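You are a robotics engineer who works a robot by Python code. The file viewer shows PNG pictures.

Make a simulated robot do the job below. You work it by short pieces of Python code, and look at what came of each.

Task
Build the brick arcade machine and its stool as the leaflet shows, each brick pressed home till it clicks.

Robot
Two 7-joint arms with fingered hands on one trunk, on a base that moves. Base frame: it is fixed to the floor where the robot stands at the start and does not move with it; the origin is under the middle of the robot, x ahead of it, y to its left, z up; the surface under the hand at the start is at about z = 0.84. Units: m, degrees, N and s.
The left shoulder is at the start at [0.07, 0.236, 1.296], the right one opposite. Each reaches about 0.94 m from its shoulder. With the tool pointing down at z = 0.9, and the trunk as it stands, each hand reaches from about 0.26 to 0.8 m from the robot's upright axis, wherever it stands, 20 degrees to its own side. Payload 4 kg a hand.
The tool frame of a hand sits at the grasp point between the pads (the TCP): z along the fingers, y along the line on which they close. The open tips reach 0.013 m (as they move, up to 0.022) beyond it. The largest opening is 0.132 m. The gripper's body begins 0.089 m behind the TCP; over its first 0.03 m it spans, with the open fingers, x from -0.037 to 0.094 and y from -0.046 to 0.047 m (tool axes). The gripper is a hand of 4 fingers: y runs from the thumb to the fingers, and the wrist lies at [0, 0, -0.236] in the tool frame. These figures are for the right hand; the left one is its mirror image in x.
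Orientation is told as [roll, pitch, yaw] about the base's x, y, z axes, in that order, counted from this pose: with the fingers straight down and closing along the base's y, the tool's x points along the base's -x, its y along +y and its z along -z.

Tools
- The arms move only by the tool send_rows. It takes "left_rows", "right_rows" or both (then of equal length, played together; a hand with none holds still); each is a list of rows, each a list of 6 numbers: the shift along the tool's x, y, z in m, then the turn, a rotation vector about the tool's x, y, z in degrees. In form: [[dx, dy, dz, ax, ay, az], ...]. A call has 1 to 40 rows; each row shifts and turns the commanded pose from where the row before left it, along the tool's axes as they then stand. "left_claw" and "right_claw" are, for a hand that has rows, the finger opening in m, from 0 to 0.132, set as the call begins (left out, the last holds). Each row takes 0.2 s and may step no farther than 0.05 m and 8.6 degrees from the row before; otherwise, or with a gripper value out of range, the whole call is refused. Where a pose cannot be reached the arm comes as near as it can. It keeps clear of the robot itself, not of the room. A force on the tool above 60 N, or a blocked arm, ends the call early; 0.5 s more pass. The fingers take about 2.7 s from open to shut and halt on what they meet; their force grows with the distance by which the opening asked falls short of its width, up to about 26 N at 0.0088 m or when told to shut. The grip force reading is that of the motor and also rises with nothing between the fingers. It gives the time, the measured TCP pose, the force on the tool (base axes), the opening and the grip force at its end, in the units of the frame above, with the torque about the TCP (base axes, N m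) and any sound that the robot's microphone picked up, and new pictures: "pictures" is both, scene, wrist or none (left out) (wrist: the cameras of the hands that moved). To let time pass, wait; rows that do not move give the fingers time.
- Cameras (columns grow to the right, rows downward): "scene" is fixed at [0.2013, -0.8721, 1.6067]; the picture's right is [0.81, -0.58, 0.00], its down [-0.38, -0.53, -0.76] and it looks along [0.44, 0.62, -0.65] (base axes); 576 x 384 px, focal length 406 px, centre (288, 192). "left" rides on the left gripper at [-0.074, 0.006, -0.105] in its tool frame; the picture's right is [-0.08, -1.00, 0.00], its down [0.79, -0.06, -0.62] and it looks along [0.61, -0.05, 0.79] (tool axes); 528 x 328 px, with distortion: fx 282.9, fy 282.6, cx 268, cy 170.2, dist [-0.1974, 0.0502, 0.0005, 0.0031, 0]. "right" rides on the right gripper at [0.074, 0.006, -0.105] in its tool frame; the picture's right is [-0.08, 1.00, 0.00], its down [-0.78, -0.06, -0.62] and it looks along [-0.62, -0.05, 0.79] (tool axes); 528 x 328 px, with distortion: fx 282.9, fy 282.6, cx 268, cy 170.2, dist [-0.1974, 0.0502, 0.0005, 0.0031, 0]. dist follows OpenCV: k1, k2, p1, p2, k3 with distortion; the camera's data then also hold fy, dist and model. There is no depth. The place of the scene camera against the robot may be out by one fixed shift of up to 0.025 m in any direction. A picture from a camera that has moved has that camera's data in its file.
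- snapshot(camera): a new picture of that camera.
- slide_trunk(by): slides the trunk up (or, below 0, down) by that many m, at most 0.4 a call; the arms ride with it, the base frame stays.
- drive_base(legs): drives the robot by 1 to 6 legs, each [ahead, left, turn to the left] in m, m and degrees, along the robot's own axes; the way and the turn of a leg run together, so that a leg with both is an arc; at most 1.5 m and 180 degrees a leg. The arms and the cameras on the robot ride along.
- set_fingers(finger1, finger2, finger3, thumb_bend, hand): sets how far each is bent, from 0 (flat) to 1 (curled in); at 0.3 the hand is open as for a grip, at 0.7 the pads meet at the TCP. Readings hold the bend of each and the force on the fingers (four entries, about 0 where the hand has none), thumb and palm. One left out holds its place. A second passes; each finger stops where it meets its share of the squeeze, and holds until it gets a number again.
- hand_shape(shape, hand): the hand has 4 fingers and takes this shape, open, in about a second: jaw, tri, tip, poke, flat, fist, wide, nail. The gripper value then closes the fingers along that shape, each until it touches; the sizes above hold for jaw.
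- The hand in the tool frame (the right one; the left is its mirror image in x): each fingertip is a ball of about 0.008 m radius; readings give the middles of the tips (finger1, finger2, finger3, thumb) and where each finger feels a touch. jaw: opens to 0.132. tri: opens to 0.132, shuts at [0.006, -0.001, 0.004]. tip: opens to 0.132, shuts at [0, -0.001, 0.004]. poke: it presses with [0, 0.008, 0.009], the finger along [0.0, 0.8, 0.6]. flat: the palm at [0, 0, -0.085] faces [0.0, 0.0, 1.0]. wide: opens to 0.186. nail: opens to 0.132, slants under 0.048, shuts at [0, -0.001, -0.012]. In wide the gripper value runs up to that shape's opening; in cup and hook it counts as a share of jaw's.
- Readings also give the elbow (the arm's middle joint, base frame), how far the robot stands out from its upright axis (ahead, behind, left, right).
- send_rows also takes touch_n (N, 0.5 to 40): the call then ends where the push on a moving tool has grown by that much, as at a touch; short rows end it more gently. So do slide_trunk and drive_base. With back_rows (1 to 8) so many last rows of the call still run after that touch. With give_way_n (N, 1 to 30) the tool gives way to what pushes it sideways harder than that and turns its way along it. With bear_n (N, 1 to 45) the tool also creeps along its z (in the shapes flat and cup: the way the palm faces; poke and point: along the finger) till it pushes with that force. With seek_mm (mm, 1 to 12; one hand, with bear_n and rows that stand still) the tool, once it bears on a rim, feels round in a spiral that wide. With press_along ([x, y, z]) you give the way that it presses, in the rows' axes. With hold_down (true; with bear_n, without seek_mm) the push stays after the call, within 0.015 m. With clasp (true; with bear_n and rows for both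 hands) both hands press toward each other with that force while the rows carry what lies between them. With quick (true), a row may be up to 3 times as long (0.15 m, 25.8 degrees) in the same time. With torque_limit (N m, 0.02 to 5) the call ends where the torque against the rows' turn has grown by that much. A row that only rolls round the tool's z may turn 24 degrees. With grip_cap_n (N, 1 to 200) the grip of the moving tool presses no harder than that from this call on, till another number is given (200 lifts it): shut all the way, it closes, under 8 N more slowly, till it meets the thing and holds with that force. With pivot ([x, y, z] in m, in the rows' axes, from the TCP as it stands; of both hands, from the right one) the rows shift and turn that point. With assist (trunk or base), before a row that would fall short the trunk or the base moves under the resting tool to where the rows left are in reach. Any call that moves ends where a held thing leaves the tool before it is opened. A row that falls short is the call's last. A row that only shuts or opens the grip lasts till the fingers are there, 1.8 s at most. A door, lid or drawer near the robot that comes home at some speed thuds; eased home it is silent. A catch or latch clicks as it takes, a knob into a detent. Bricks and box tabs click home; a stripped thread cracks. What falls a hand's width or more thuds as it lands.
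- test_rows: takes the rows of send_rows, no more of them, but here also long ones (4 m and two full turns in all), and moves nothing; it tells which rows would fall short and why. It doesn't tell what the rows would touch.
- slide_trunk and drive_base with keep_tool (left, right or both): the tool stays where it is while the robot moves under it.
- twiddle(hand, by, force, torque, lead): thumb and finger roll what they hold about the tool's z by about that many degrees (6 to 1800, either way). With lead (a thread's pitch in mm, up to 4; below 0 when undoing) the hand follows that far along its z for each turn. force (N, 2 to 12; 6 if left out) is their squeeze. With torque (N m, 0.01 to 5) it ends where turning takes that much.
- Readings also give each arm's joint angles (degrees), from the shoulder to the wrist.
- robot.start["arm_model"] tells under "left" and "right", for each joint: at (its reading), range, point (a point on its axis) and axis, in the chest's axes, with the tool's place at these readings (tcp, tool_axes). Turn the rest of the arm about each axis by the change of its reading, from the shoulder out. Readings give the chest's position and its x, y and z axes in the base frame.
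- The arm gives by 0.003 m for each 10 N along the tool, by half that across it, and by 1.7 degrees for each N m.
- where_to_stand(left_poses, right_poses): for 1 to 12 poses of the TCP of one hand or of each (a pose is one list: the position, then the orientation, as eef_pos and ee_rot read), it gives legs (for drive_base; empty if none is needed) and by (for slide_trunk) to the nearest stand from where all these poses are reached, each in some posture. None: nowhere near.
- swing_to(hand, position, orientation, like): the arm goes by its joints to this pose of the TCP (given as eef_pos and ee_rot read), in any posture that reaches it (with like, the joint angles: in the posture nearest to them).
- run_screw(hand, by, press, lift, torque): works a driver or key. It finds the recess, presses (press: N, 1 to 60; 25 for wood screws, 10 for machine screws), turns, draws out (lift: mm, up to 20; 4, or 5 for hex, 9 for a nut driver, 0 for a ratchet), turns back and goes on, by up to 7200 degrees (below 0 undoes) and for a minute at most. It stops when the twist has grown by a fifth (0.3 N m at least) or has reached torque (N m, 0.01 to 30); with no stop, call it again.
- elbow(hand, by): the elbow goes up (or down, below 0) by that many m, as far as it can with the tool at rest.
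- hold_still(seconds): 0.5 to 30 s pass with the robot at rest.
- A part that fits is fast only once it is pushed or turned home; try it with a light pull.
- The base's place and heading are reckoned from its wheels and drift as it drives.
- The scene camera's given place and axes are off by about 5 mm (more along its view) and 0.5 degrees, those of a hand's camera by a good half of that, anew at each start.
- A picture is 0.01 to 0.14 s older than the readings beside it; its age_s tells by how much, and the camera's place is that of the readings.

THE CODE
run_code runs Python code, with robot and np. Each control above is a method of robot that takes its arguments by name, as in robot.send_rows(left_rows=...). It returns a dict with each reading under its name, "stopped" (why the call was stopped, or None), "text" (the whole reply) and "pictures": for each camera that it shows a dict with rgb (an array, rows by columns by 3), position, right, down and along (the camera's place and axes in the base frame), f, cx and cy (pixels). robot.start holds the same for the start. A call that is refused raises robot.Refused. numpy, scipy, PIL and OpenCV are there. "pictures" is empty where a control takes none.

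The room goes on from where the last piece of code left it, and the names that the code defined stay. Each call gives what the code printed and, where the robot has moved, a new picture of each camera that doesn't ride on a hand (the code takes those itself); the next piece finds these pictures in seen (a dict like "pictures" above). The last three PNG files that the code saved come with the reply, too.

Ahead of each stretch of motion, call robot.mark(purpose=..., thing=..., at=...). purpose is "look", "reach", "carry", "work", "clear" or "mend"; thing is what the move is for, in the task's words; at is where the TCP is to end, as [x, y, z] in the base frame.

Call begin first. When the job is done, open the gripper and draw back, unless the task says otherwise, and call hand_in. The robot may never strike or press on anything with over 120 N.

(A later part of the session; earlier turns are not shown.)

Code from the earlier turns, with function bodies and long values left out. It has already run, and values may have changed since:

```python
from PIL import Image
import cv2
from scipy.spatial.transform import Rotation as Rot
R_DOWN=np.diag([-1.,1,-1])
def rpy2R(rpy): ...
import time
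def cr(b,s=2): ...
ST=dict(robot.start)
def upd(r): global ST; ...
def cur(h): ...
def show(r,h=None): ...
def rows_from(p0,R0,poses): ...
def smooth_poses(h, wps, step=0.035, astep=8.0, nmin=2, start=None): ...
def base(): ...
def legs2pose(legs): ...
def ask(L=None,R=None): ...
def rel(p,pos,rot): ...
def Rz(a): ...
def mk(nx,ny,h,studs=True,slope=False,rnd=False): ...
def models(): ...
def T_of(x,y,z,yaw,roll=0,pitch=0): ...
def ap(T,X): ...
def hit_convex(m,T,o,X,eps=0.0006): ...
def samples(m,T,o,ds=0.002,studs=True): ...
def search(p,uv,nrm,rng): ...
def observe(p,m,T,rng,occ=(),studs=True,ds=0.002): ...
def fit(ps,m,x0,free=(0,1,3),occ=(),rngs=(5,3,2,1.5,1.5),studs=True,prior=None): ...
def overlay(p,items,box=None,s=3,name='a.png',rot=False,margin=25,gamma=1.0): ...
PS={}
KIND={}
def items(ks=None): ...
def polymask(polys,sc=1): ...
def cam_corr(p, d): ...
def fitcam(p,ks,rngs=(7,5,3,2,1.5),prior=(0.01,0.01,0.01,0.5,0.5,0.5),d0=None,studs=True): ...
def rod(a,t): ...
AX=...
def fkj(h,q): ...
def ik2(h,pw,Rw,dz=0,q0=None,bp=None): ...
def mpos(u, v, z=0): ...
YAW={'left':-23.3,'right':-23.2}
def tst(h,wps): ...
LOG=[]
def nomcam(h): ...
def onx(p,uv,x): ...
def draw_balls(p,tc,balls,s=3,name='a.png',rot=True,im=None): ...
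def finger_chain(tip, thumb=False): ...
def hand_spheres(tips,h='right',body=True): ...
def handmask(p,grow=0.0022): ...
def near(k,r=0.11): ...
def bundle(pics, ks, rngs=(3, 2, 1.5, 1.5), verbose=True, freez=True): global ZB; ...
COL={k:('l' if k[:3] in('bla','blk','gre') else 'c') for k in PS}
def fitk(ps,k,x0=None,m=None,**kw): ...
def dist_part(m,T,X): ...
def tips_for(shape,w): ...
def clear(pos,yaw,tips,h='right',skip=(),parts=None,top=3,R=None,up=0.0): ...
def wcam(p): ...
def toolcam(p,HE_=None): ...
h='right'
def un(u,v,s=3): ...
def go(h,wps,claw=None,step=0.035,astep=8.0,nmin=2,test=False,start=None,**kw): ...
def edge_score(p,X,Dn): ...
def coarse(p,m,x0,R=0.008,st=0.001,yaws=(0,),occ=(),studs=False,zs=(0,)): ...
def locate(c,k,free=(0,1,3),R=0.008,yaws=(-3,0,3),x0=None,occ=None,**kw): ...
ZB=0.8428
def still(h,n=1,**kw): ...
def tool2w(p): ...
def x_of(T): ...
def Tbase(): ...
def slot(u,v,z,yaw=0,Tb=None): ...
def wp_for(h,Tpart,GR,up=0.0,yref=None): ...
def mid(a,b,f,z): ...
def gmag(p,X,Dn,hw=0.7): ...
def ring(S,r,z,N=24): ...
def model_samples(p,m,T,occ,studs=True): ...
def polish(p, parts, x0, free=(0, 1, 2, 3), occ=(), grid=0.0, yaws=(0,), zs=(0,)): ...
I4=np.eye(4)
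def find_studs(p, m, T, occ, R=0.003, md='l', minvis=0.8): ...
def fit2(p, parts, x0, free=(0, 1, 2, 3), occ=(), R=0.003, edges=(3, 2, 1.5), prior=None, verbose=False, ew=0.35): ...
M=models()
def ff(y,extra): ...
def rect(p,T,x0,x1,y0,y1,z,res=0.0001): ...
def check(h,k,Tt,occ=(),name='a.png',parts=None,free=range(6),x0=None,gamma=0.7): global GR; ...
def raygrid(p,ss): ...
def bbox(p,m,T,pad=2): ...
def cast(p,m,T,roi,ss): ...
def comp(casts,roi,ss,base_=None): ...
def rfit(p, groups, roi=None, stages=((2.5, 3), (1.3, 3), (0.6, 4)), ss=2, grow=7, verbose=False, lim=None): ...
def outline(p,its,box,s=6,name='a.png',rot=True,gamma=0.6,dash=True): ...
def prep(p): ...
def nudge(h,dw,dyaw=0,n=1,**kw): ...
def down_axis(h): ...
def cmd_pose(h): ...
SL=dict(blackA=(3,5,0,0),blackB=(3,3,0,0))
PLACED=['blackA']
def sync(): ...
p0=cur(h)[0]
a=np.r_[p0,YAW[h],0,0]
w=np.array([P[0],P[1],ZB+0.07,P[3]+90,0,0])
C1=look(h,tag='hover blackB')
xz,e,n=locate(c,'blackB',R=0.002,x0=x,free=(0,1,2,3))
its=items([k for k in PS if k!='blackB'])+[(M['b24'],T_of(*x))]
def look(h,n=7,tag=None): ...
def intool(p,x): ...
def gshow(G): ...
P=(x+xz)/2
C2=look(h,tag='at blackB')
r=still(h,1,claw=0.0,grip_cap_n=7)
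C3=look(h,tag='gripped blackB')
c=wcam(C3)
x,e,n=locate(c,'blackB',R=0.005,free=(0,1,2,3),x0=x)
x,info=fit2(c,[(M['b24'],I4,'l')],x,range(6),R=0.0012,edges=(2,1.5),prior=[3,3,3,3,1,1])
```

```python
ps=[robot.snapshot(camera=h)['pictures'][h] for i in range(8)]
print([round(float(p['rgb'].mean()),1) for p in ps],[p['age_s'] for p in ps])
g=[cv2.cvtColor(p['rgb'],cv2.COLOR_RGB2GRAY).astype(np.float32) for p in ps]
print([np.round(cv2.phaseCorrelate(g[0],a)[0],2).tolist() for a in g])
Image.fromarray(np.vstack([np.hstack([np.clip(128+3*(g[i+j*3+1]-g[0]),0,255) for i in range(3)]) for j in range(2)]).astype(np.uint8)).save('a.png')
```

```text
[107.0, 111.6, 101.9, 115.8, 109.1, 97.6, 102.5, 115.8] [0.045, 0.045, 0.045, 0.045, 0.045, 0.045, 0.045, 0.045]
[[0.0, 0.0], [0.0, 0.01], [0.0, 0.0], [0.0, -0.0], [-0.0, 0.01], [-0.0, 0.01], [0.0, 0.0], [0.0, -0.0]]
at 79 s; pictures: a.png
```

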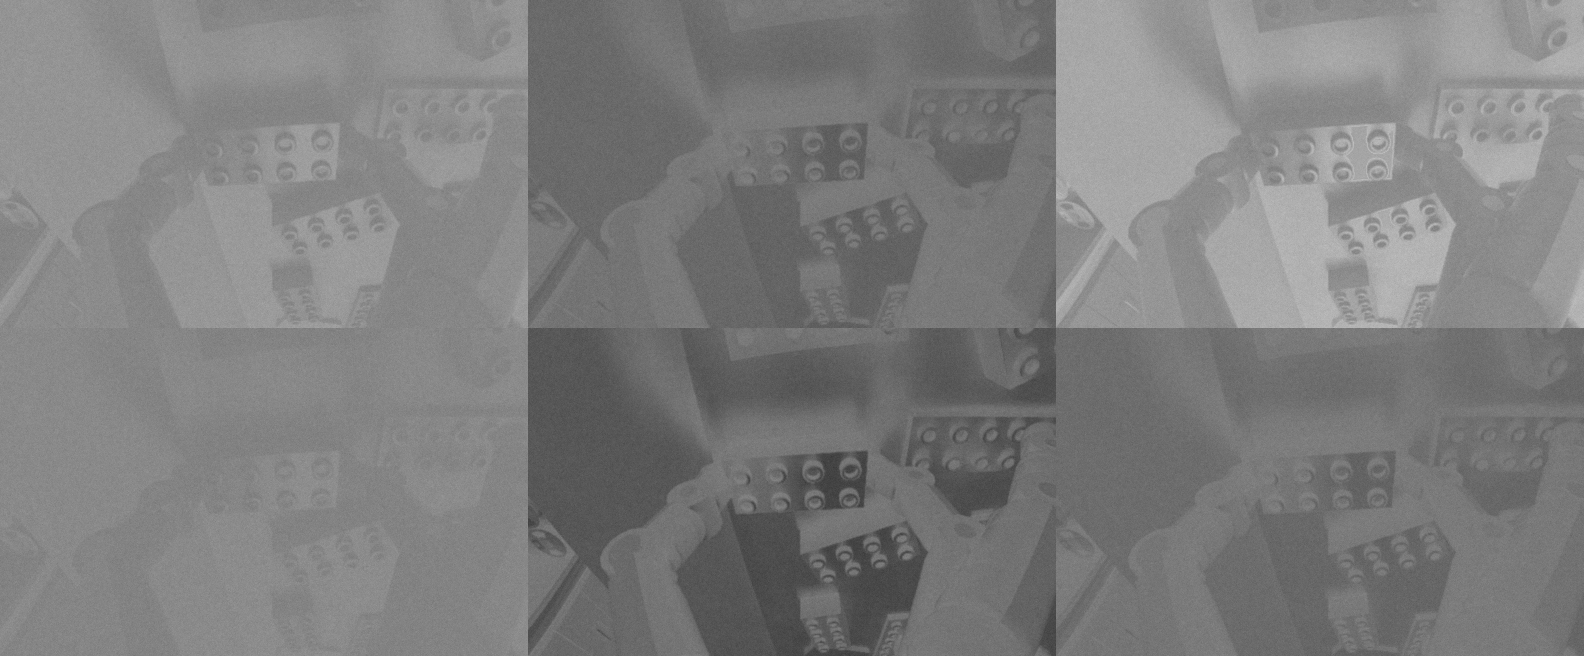

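```python
def look(h,n=6,tag=None):
    ims=[]
    for i in range(14):
        p=robot.snapshot(camera=h)['pictures'][h]; ims.append(p['rgb'].astype(np.float32))
        if i>=n-1:
            g=[cv2.GaussianBlur(a.mean(-1),(0,0),1.0) for a in ims[-n:]]; hp=[np.log(a+15)-cv2.GaussianBlur(np.log(a+15),(0,0),4) for a in g]
            df=[float(cv2.GaussianBlur(np.abs(a-hp[-1]),(0,0),6).max()) for a in hp]
            use=[a for a,d in zip(ims[-n:],df) if d<0.03]
            if len(use)>=4: break
    if len(use)<4: print('picture still moving',np.round(df,3))
    p=dict(p); p['f32']=np.mean(use,0); p['rgb']=np.clip(p['f32']+.5,0,255).astype(np.uint8)
    p['tcp']=np.array(ST[h+'_eef_pos']); p['rot']=np.array(ST[h+'_ee_rot']); p['tips']=np.array(ST[h+'_fingertips']); p['hand']=h; p['shape']=ST[h+'_shape']; p['bend']=np.array(ST[h+'_bend']); p['tag']=tag
    p['mask']=handmask(p,0.001); LOG.append(p); return p
GR=intool(C3,x); HELD={'blackB'}; k='blackB'
def stack(Tb=None,ks=None): return [(M['base'],I4)]+[(M[KIND[j]],slot(*SL[j],Tb=I4)) for j in (ks or PLACED)]
def measure(h,k,Tb0=None,search=0.006,name='a.png',box=None,tag=None,free=range(6),parts=None,p=None,hsearch=0.003,grow=7,s=5,prior=(4,4,4,4,3,3)):
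    # one picture: the held part k (None if there is none) and the model so far
    global GR
    p=look(h,tag=tag) if p is None else p; c=wcam(p); parts=stack() if parts is None else parts; xb=PS['base'].copy() if Tb0 is None else np.array(Tb0,float); occ=[]
    if k:
        m=M[KIND[k]]; xk=x_of(tool2w(p)@GR)
        if hsearch: xk=polish(c,[(m,I4,COL[k])],xk,free=(0,1,3),grid=hsearch)[0]
        occ=[(m,T_of(*xk))]
    if search: xb=polish(c,[(a,b,'l') for a,b in parts],xb,free=(0,1,3),occ=occ,grid=search,yaws=(-1.5,0,1.5))[0]
    g=[dict(x=xb,free=(0,1,2,3),parts=parts)]+([dict(x=xk,free=free,parts=[(m,I4)],prior=prior)] if k else [])
    box=box or (100,0,430,260)
    X,info=rfit(c,g,roi=box,stages=((2,3),(1.2,2),(0.7,3)),grow=grow); xb=X[0]; print('base',xb,'moved',np.round((xb-PS['base'])[:3]*1000,1),round(xb[3]-PS['base'][3],2),info['rel'],info['last'])
    its=[(a,T_of(*xb)@b) for a,b in parts]; out=dict(p=p,c=c,xb=xb)
    if k:
        xk=X[1]; G=intool(p,xk); Ts=slot(*SL[k],Tb=T_of(*xb)); d=x_of(np.linalg.inv(slot(*SL[k][:3],0,Tb=T_of(*xb)))@T_of(*xk)@T_of(0,0,0,-SL[k][3])); d[3]=(d[3]+45)%90-45
        print('held',gshow(G),' vs slot (u back+, v left+, z) mm',np.round(d[:3]*1000,1),'yaw/roll/pitch',np.round(d[3:],1)); its.append((m,T_of(*xk))); out.update(xk=xk,G=G,d=d,Ts=Ts)
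    if name: outline(c,its,box,s,name,gamma=0.7)
    return out
w=np.array(wp_for(h,slot(*SL[k]),GR,0.028)); w[4:]=0; a=np.r_[cur(h)[0],YAW[h],0,0]; print(w)
robot.mark(purpose='carry',thing='second black 2x4 brick',at=[w[0],w[1],w[2]-0.028])
r=go(h,[mid(a,w,0.0,0.885),mid(a,w,0.15,0.915),mid(a,w,0.8,0.918),w],step=0.03); show(r,h); print(r['right_fingertips'])
t0=time.time(); m1=measure(h,k); print(time.time()-t0)
```

```text
[ 0.8713  0.081   0.8989 62.1013  0.      0.    ]
t 82.4 stopped None
right eef_pos=[0.8737, 0.0817, 0.897] ee_rot=[0.4, -0.3, 62.2] ft_force=[-0.7, 1.1, -0.6] torque=[-0.01, 0.03, 0.0] gripper_width=0.0528 grip_force=6.7 finger forces=[0.1, 6.4, 0.0, 0.0, 6.4, 0.1] joint angles=[101.4, -21.9, -120.6, 45.4, -71.1, 32.0, -15.6]
  > right joints allow a turn about the tool's z of: [200.0, -50.0]
  > stops so far: 1
[[0.0235, 0.0793, 0.0044], [0.0003, 0.0325, 0.0057], [-0.023, 0.0783, 0.0046], [0.0002, -0.0364, 0.0045]]
base [  0.8363   0.0798   0.8452 -27.7685   0.       0.    ] moved [-0.  -1.7  0.8] 0.05 0.629 0.07
held in tool xyz [-0.4 -1.6 19.5] mm, yaw/pitch/roll [-89.9   0.1   0.2]  vs slot (u back+, v left+, z) mm [ 1.7  3.5 25.9] yaw/roll/pitch [0.1 0.5 0.5]
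37.761215686798096
at 82 s; pictures: scene, a.png
```

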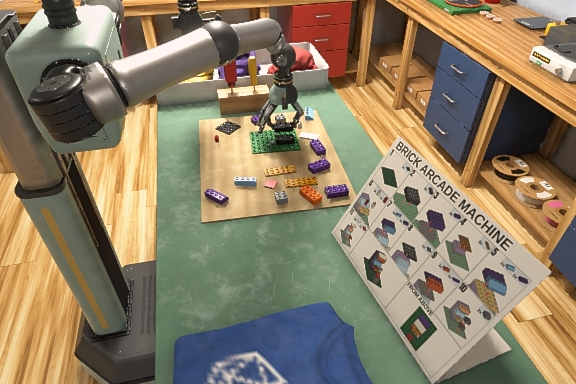

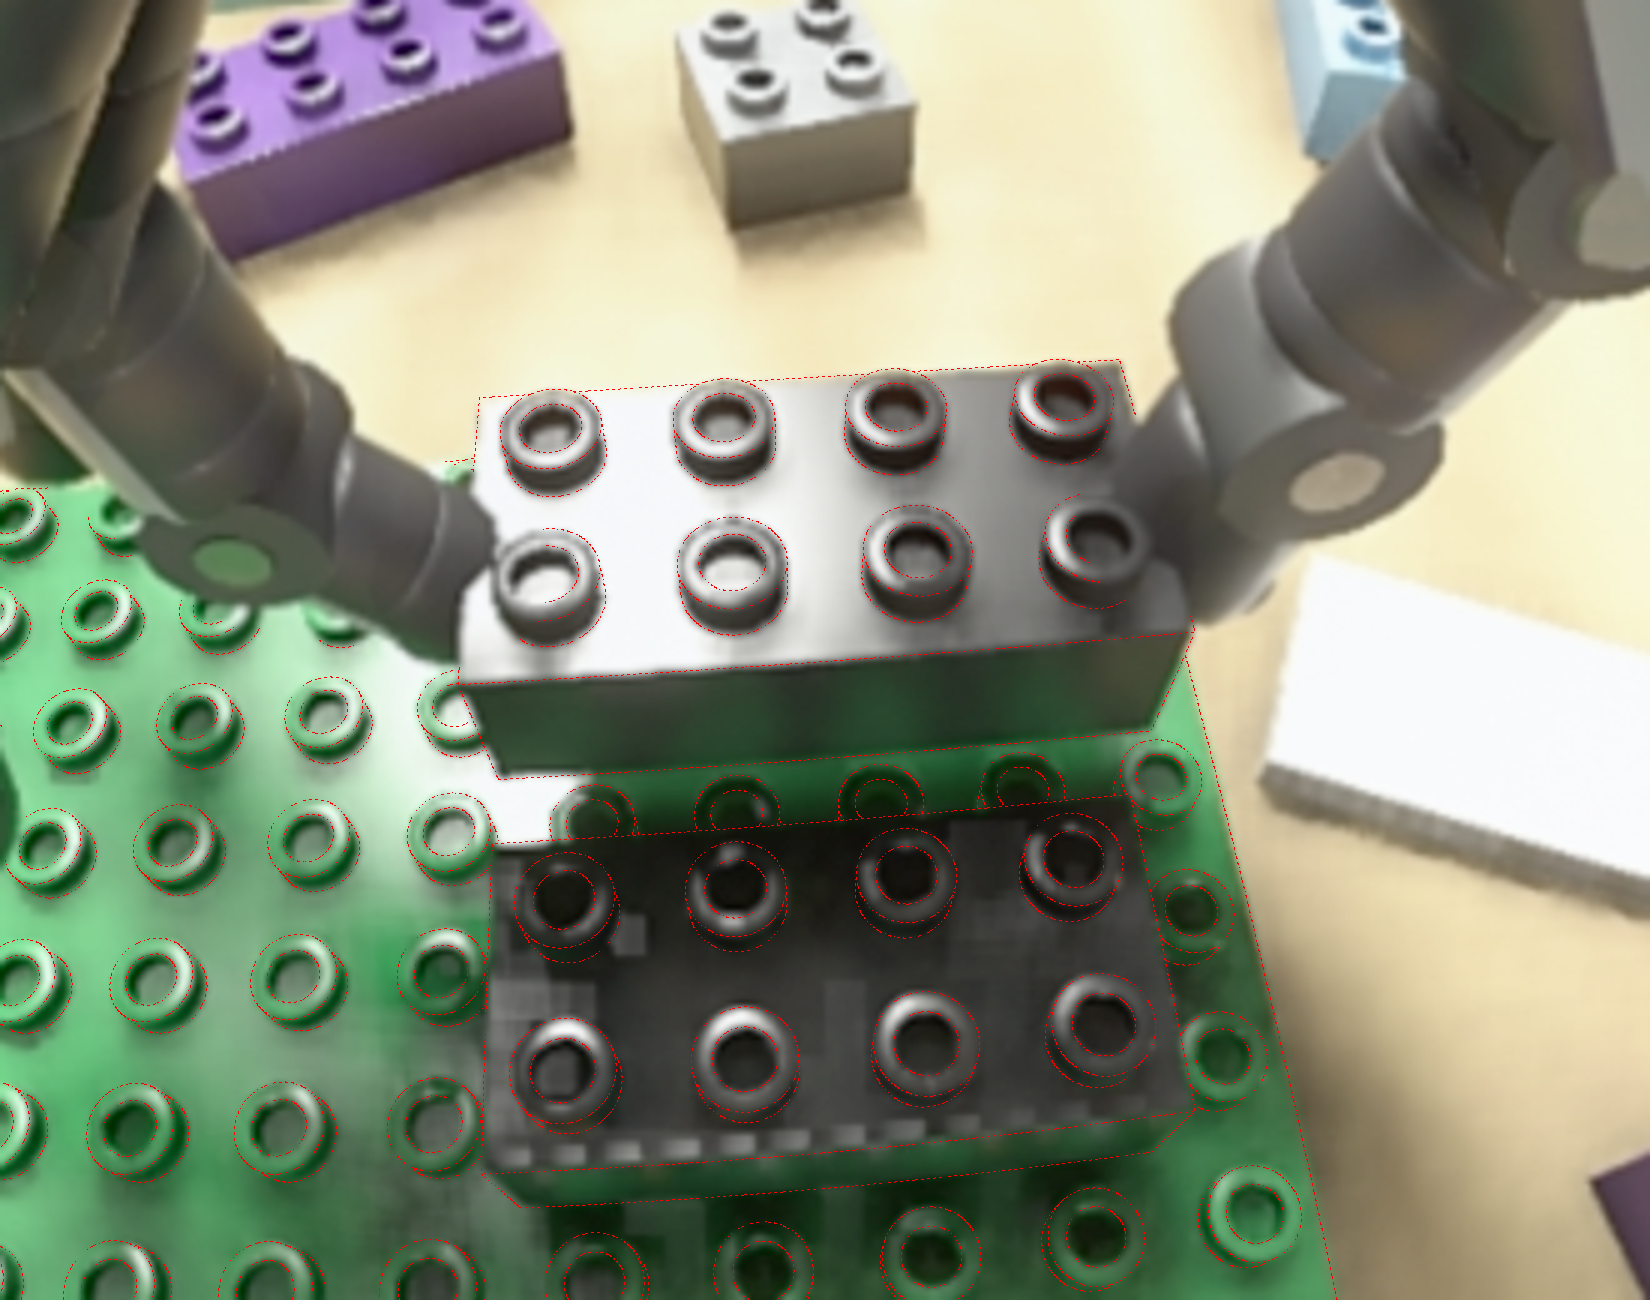

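```python
PS['base']=m1['xb']; sync(); GR=m1['G']
def tgt(h,k,up,du=0,dv=0,level=True,G=None):
    Ts=slot(*SL[k]); Ts=Ts.copy(); Ts[:3,3]+=Rz(PS['base'][3])@[du,dv,0]; G=GR if G is None else G
    # the part's symmetric turn nearest to how it is held
    cur_y=x_of(np.block([[cur(h)[1],cur(h)[0][:,None]],[np.zeros((1,3)),1]])@G)[3]; m=M[KIND[k]]; per=360 if m['slope'] else (90 if m['nx']==m['ny'] else 180)
    if m['rnd']: Ts[:3,:3]=Rz(cur_y)
    elif not m['slope']: Ts=Ts@T_of(0,0,0,per*np.round(((cur_y-x_of(Ts)[3]+180)%360-180)/per))
    return np.array(wp_for(h,Ts,G,up))
w1=tgt(h,k,0.020,0,0.0018); w2=tgt(h,k,0.0075,0,0.0012); print(w1,w2)
go(h,[w1,w2,tgt(h,k,-0.006)],step=0.006,test=True)
q0=np.array(ST['right_joint angles']); 
for j3 in [-145,-135,-125,-115,-105,-95,-85,-70,-50]:
    A_=AX['right']; rg=A_[3].copy(); AX['right']=(A_[0],A_[1],A_[2],np.array([[j3-.2,j3+.2] if i==2 else rg[i] for i in range(7)]))
    q,e,Pp=ik2('right',w2[:3],rpy2R([0,0,62]),0,q0); AX['right']=A_; print(j3,np.round(q),round(e,1),Pp[3])
print(ST['right_elbow'])
```

```text
[ 0.8713  0.0812  0.8911 62.1177 -0.0608  0.2312] [ 0.871   0.0807  0.8786 62.1177 -0.0608  0.2312]
7 rows; every row is in reach
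right fingertips at the last pose, as now bent (base frame): [[0.79, 0.095, 0.861], [0.841, 0.094, 0.86], [0.812, 0.135, 0.861], [0.903, 0.061, 0.862]]
-145 [ 113.  -23. -145.   63.  -32.   44.   15.] 11.5 [ 0.5922 -0.029   1.3143]
-135 [ 106.  -23. -135.   54.  -52.   41.   -0.] 1.3 [ 0.6    -0.0282  1.2821]
-125 [ 101.  -23. -125.   46.  -67.   34.  -13.] 0.0 [ 0.6042 -0.0293  1.2552]
-115 [  96.  -23. -115.   39.  -76.   25.  -22.] 0.0 [ 0.6058 -0.0269  1.2341]
-105 [  92.  -23. -105.   33.  -83.   14.  -29.] 0.4 [ 0.6059 -0.0228  1.2179]
-95 [ 89. -18. -95.  39. -84.   3. -28.] 11.6 [ 0.607  -0.0509  1.2072]
-85 [ 84. -18. -85.  36. -84.  -8. -33.] 32.7 [ 0.6057 -0.0546  1.1854]
-70 [ 81. -23. -70.  19. -84. -23. -47.] 42.7 [ 0.6038 -0.0228  1.1774]
-50 [ 78. -23. -50.  15. -84. -44. -56.] 41.0 [ 0.6033 -0.0281  1.1702]
[0.6066, -0.0354, 1.2593]
at 82 s; pictures: scene
```

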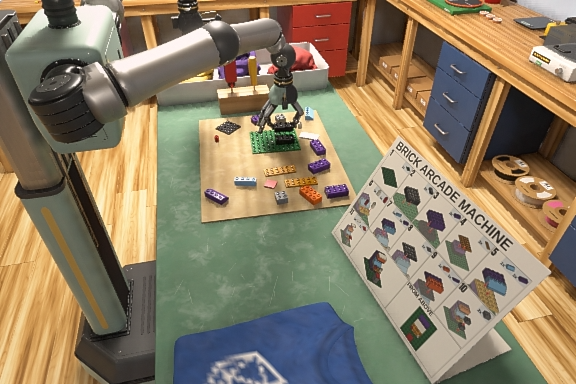

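```python
r=go(h,[w1,w2],step=0.006,touch_n=3); show(r,h)
m2=measure(h,k,search=0.003,hsearch=0)
```

```text
t 83.7 stopped None
right eef_pos=[0.8717, 0.0797, 0.8784] ee_rot=[0.1, 0.5, 62.2] ft_force=[0.4, 0.5, 0.0] torque=[0.01, 0.0, -0.02] gripper_width=0.0528 grip_force=6.9 finger forces=[0.1, 6.4, 0.0, 0.0, 6.4, 0.0] joint angles=[99.6, -21.7, -121.1, 46.2, -70.2, 29.9, -14.9]
  > right joints allow a turn about the tool's z of: [200.0, -60.0]
  > stops so far: 1
base [  0.8376   0.0794   0.8458 -27.879    0.       0.    ] moved [ 1.4 -0.4  0.6] -0.11 0.648 0.08
held in tool xyz [ 0.8 -1.4 18.8] mm, yaw/pitch/roll [-89.9   0.5  -1.3]  vs slot (u back+, v left+, z) mm [-0.7 -0.8  7.4] yaw/roll/pitch [ 0.2 -1.8  0.6]
at 84 s; pictures: scene, a.png
```

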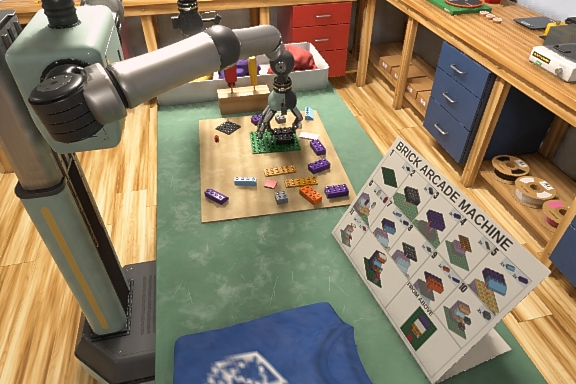

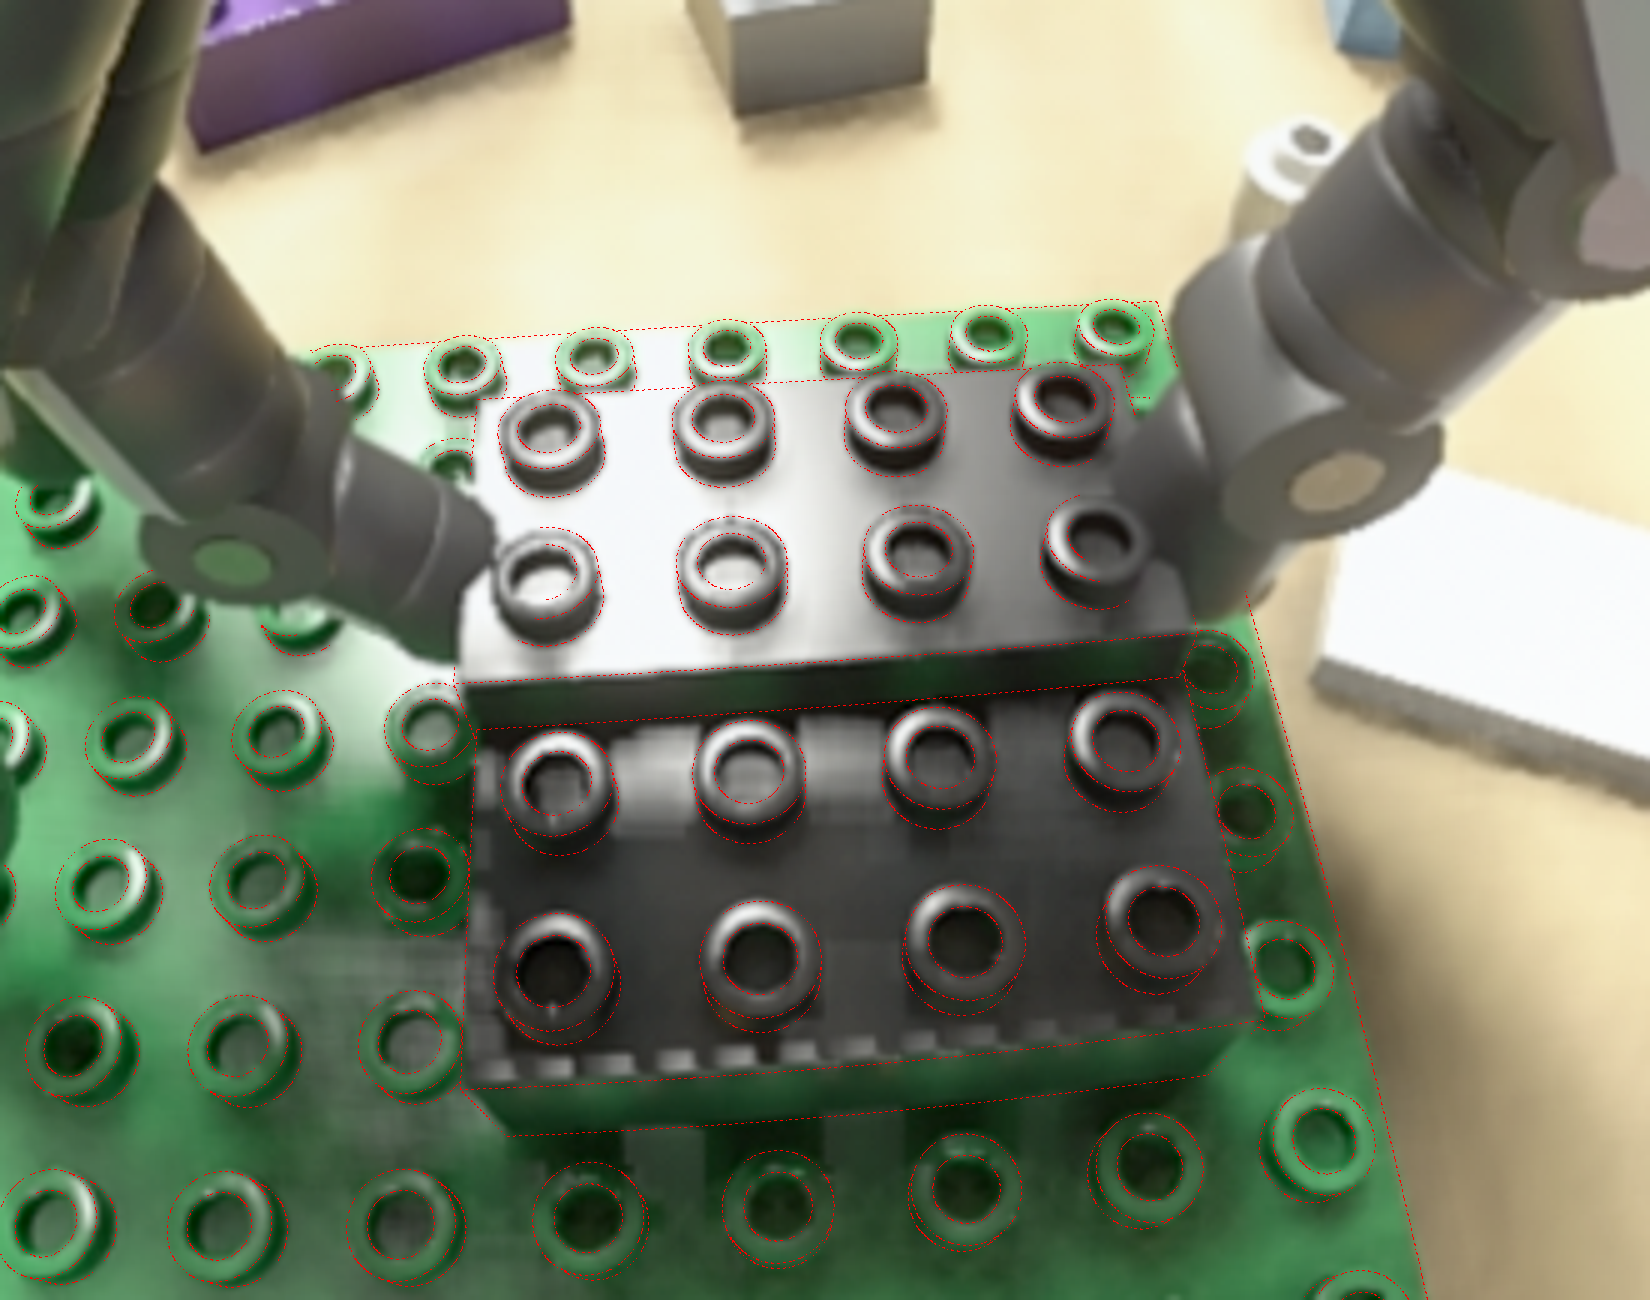

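```python
PS['base']=m2['xb']; sync()
def press(h,F,n=6,dw=None,**kw):
    R=cur(h)[1]; rows=[[0.]*6 for i in range(n)]
    if dw is not None: rows[0][:3]=[float(v) for v in R.T@(Rz(PS['base'][3])@np.array(dw))]
    r=upd(robot.send_rows(**{h+'_rows':rows},bear_n=F,press_along=down_axis(h),**kw)); show(r,h); print('mean',r.get(h+'_mean force'),r[h+'_fingertips']); return r
robot.mark(purpose='work',thing='press the second black brick home',at=[*cur(h)[0][:2],0.8715])
r=press(h,10,6,[0.0005,-0.0003,0])
m3=measure(h,k,search=0,hsearch=0)
```

```text
t 85.3 stopped None
right eef_pos=[0.8709, 0.0797, 0.8696] ee_rot=[-0.2, 0.3, 62.1] ft_force=[-0.1, 0.6, 7.2] torque=[0.01, -0.05, 0.02] gripper_width=0.0539 grip_force=7.6 finger forces=[0.0, 4.6, 0.0, 0.0, 4.6, 0.0] joint angles=[98.7, -21.9, -121.6, 45.6, -69.5, 29.4, -14.9]
  > right joints allow a turn about the tool's z of: [200.0, -170.0]
  > stops so far: 1
mean [-0.14, -0.13, 6.9] [[0.0226, 0.0781, 0.0042], [0.0003, 0.0325, 0.0057], [-0.023, 0.0783, 0.0046], [0.0001, -0.0378, 0.0027]]
base [  0.8365   0.0795   0.8443 -28.0387   0.       0.    ] moved [-1.2  0.  -1.5] -0.16 0.663 0.12
held in tool xyz [ 0.2 -1.2 16.2] mm, yaw/pitch/roll [-89.9   1.1   0.9]  vs slot (u back+, v left+, z) mm [-0.5  0.1  2.7] yaw/roll/pitch [0.2 0.6 0.9]
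at 85 s; pictures: scene, a.png
```

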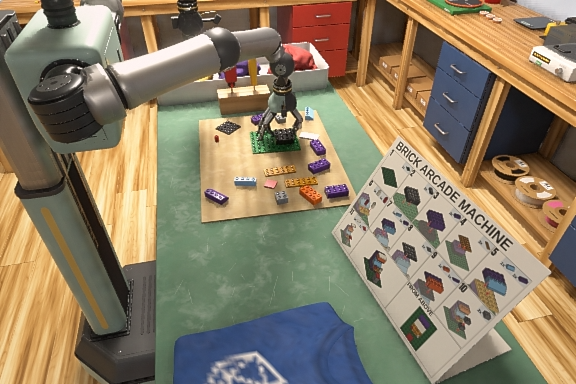

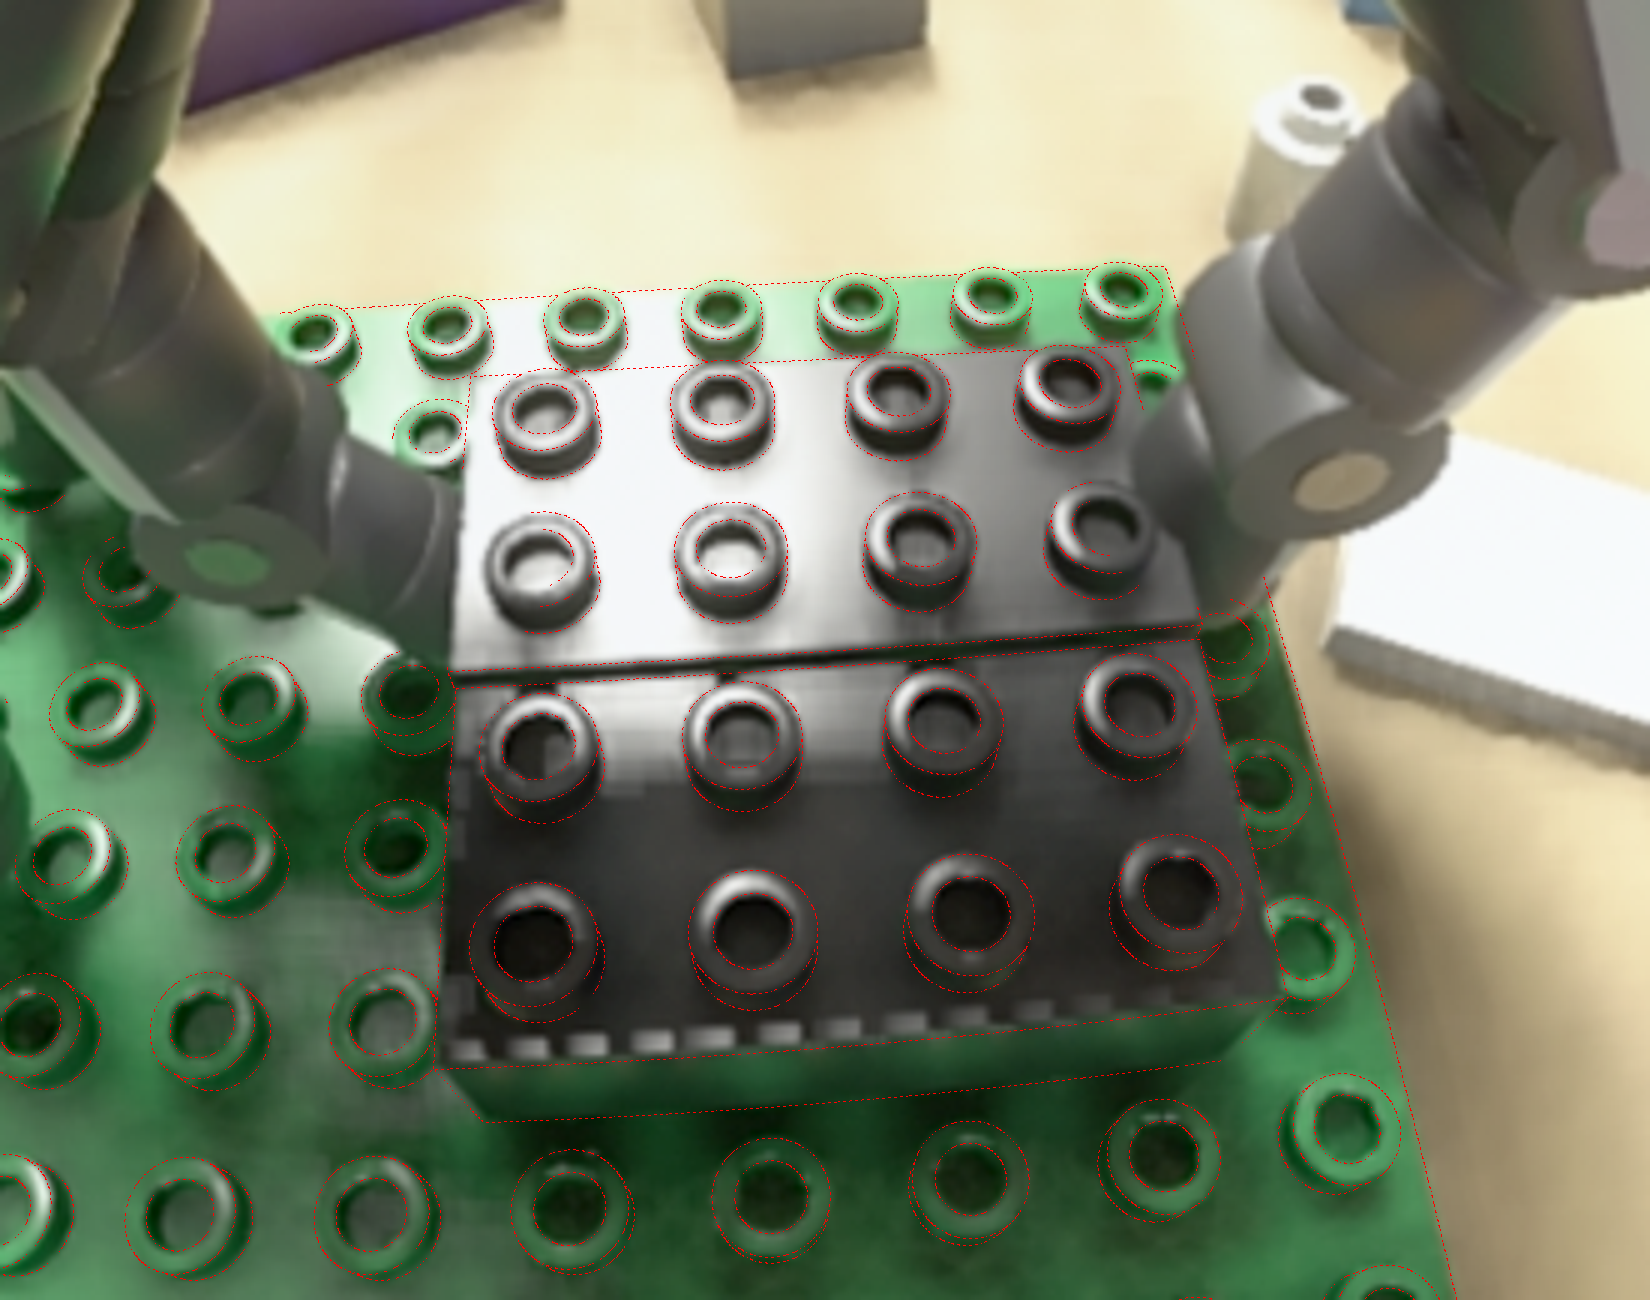

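```python
PS['base']=m3['xb']; sync()
def opn(h,w,up,n=3,first=0.002,**kw):
    d=np.array(down_axis(h)); ups=[first,0]+list(np.array([0.3,0.45,0.25] if n==3 else np.ones(n)/n)*(up-first))
    return upd(robot.send_rows(**{h+'_rows':[[float(v) for v in -d*u]+[0,0,0] for u in ups],h+'_claw':w},**kw))
r=opn(h,0.078,0.030); show(r,h); print(r['right_fingertips'])
r=still(h,1,claw=0.018); show(r,h); print(r['right_fingertips'])
p=look(h,tag='above blackB'); GR=np.linalg.inv(tool2w(p))@slot(3,3,0.0027)
m4=measure(h,k,search=0.003,hsearch=0.002,p=p); print('tips vs slot',ap(np.linalg.inv(m4['Ts']),ap(tool2w(p),p['tips']))*1000)
```

```text
t 86.9 stopped None
right eef_pos=[0.8722, 0.0786, 0.8969] ee_rot=[0.0, 0.5, 62.2] ft_force=[-0.5, 0.0, -0.2] torque=[0.02, -0.02, -0.02] gripper_width=0.077 grip_force=0.1 finger forces=[0.0, 0.0, 0.0, 0.0, 0.1, 0.0] joint angles=[101.7, -21.4, -120.1, 46.6, -71.6, 31.0, -15.4]
  > right joints allow a turn about the tool's z of: [200.0, -60.0]
  > stops so far: 1
[[0.0228, 0.1023, -0.0123], [-0.0005, 0.0472, 0.005], [-0.023, 0.1015, -0.0115], [-0.0003, -0.0473, 0.0026]]
t 88.8 stopped None
right eef_pos=[0.8723, 0.0786, 0.8969] ee_rot=[-0.1, 0.4, 62.2] ft_force=[-0.5, 0.3, -0.1] torque=[0.03, -0.01, 0.04] gripper_width=0.0174 grip_force=0.0 finger forces=[0.1, 0.1, 0.1, 0.0, 0.0, 0.1] joint angles=[101.7, -21.4, -120.2, 46.6, -71.6, 31.0, -15.4]
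  > right joints allow a turn about the tool's z of: [200.0, -60.0]
  > stops so far: 1
[[0.0222, 0.1017, -0.0115], [0.0003, 0.0145, 0.0053], [-0.0227, 0.0992, -0.0087], [-0.0007, -0.0178, 0.003]]
base [  0.8376   0.0796   0.8442 -27.8639   0.       0.    ] moved [ 1.2  0.1 -0.1] 0.17 0.657 0.2
held in tool xyz [-0.9 -0.4 42.6] mm, yaw/pitch/roll [-89.7   1.6   2. ]  vs slot (u back+, v left+, z) mm [-0.4 -0.   3.7] yaw/roll/pitch [0.4 1.6 1.6]
tips vs slot [[-102.5948  -22.8845   57.7456]
 [ -15.3899   -1.004    40.9453]
 [-100.1399   21.9977   54.6366]
 [  16.9048    0.0484   43.2947]]
at 89 s; pictures: scene, a.png
```

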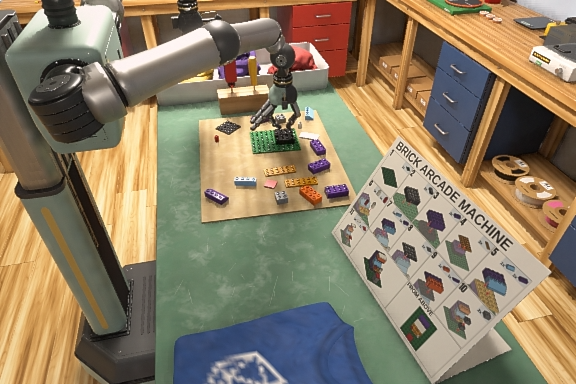

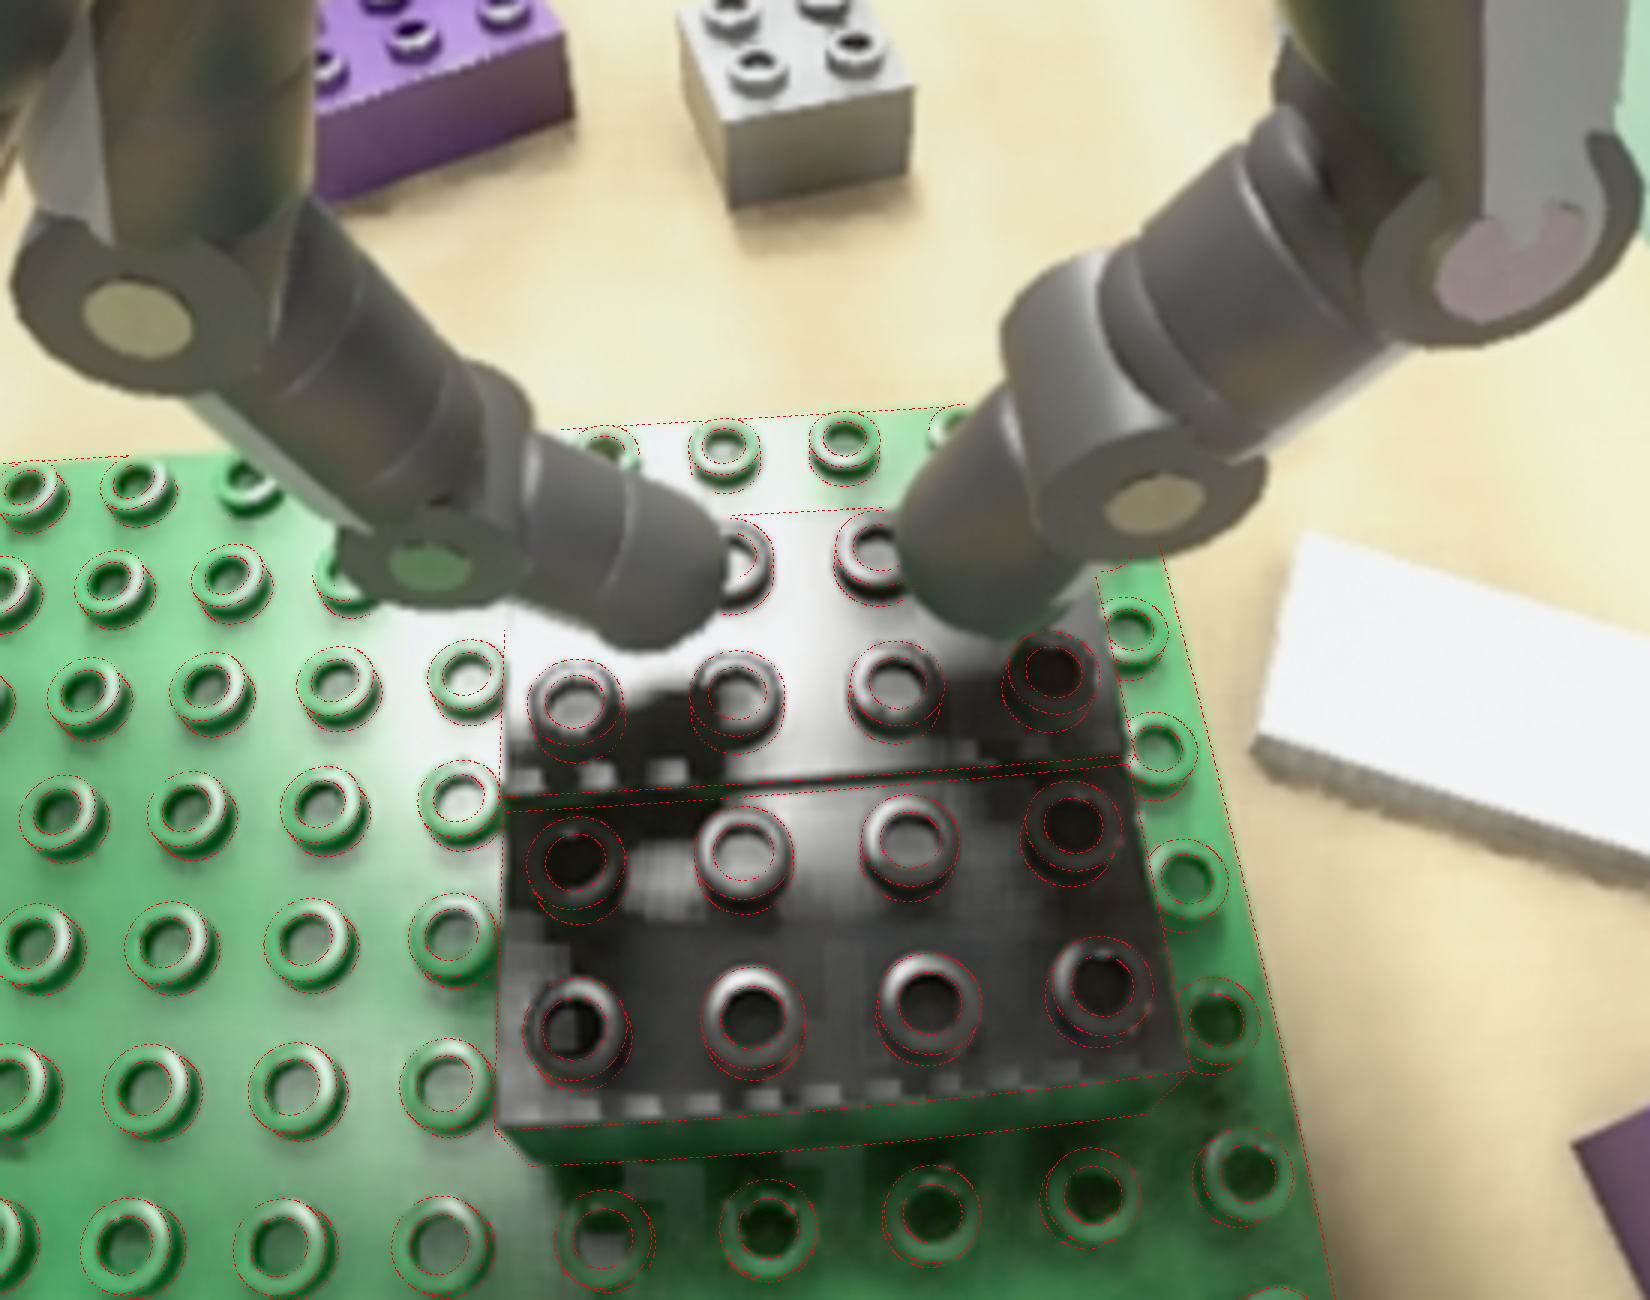

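```python
r=press(h,20,8)
p=look(h,tag='pressed blackB'); GR=np.linalg.inv(tool2w(p))@slot(3,3,0.001)
m5=measure(h,k,search=0,hsearch=0,p=p); print('tips vs slot',ap(np.linalg.inv(m5['Ts']),ap(tool2w(p),p['tips']))[[1,3]]*1000)
```

```text
t 90.9 stopped None
right eef_pos=[0.8732, 0.0794, 0.8844] ee_rot=[-0.4, 0.2, 62.1] ft_force=[-2.2, 2.7, 20.4] torque=[-0.07, -0.08, -0.01] gripper_width=0.0187 grip_force=0.1 finger forces=[0.0, 8.4, 0.0, 0.1, 13.3, 0.1] joint angles=[99.8, -22.1, -121.2, 45.0, -70.4, 30.4, -15.5]
  > right joints allow a turn about the tool's z of: [200.0, -60.0]
  > heard: click
  > stops so far: 1
mean [-0.23, 1.62, 12.26] [[0.023, 0.1009, -0.0115], [0.0001, 0.0161, 0.0043], [-0.0229, 0.0976, -0.0081], [0.0005, -0.0148, 0.0019]]
base [  0.8371   0.0788   0.8454 -27.9342   0.       0.    ] moved [ 0.6 -0.7  1.1] 0.1 0.666 0.35
held in tool xyz [ 0.6 -0.  33.4] mm, yaw/pitch/roll [-90.3   1.2   0.2]  vs slot (u back+, v left+, z) mm [-0.1  0.7 -0.8] yaw/roll/pitch [-0.2  0.   0.8]
tips vs slot [[-16.4494   1.3194  28.1739]
 [ 14.4333   0.947   30.7909]]
at 91 s; pictures: scene, a.png
```

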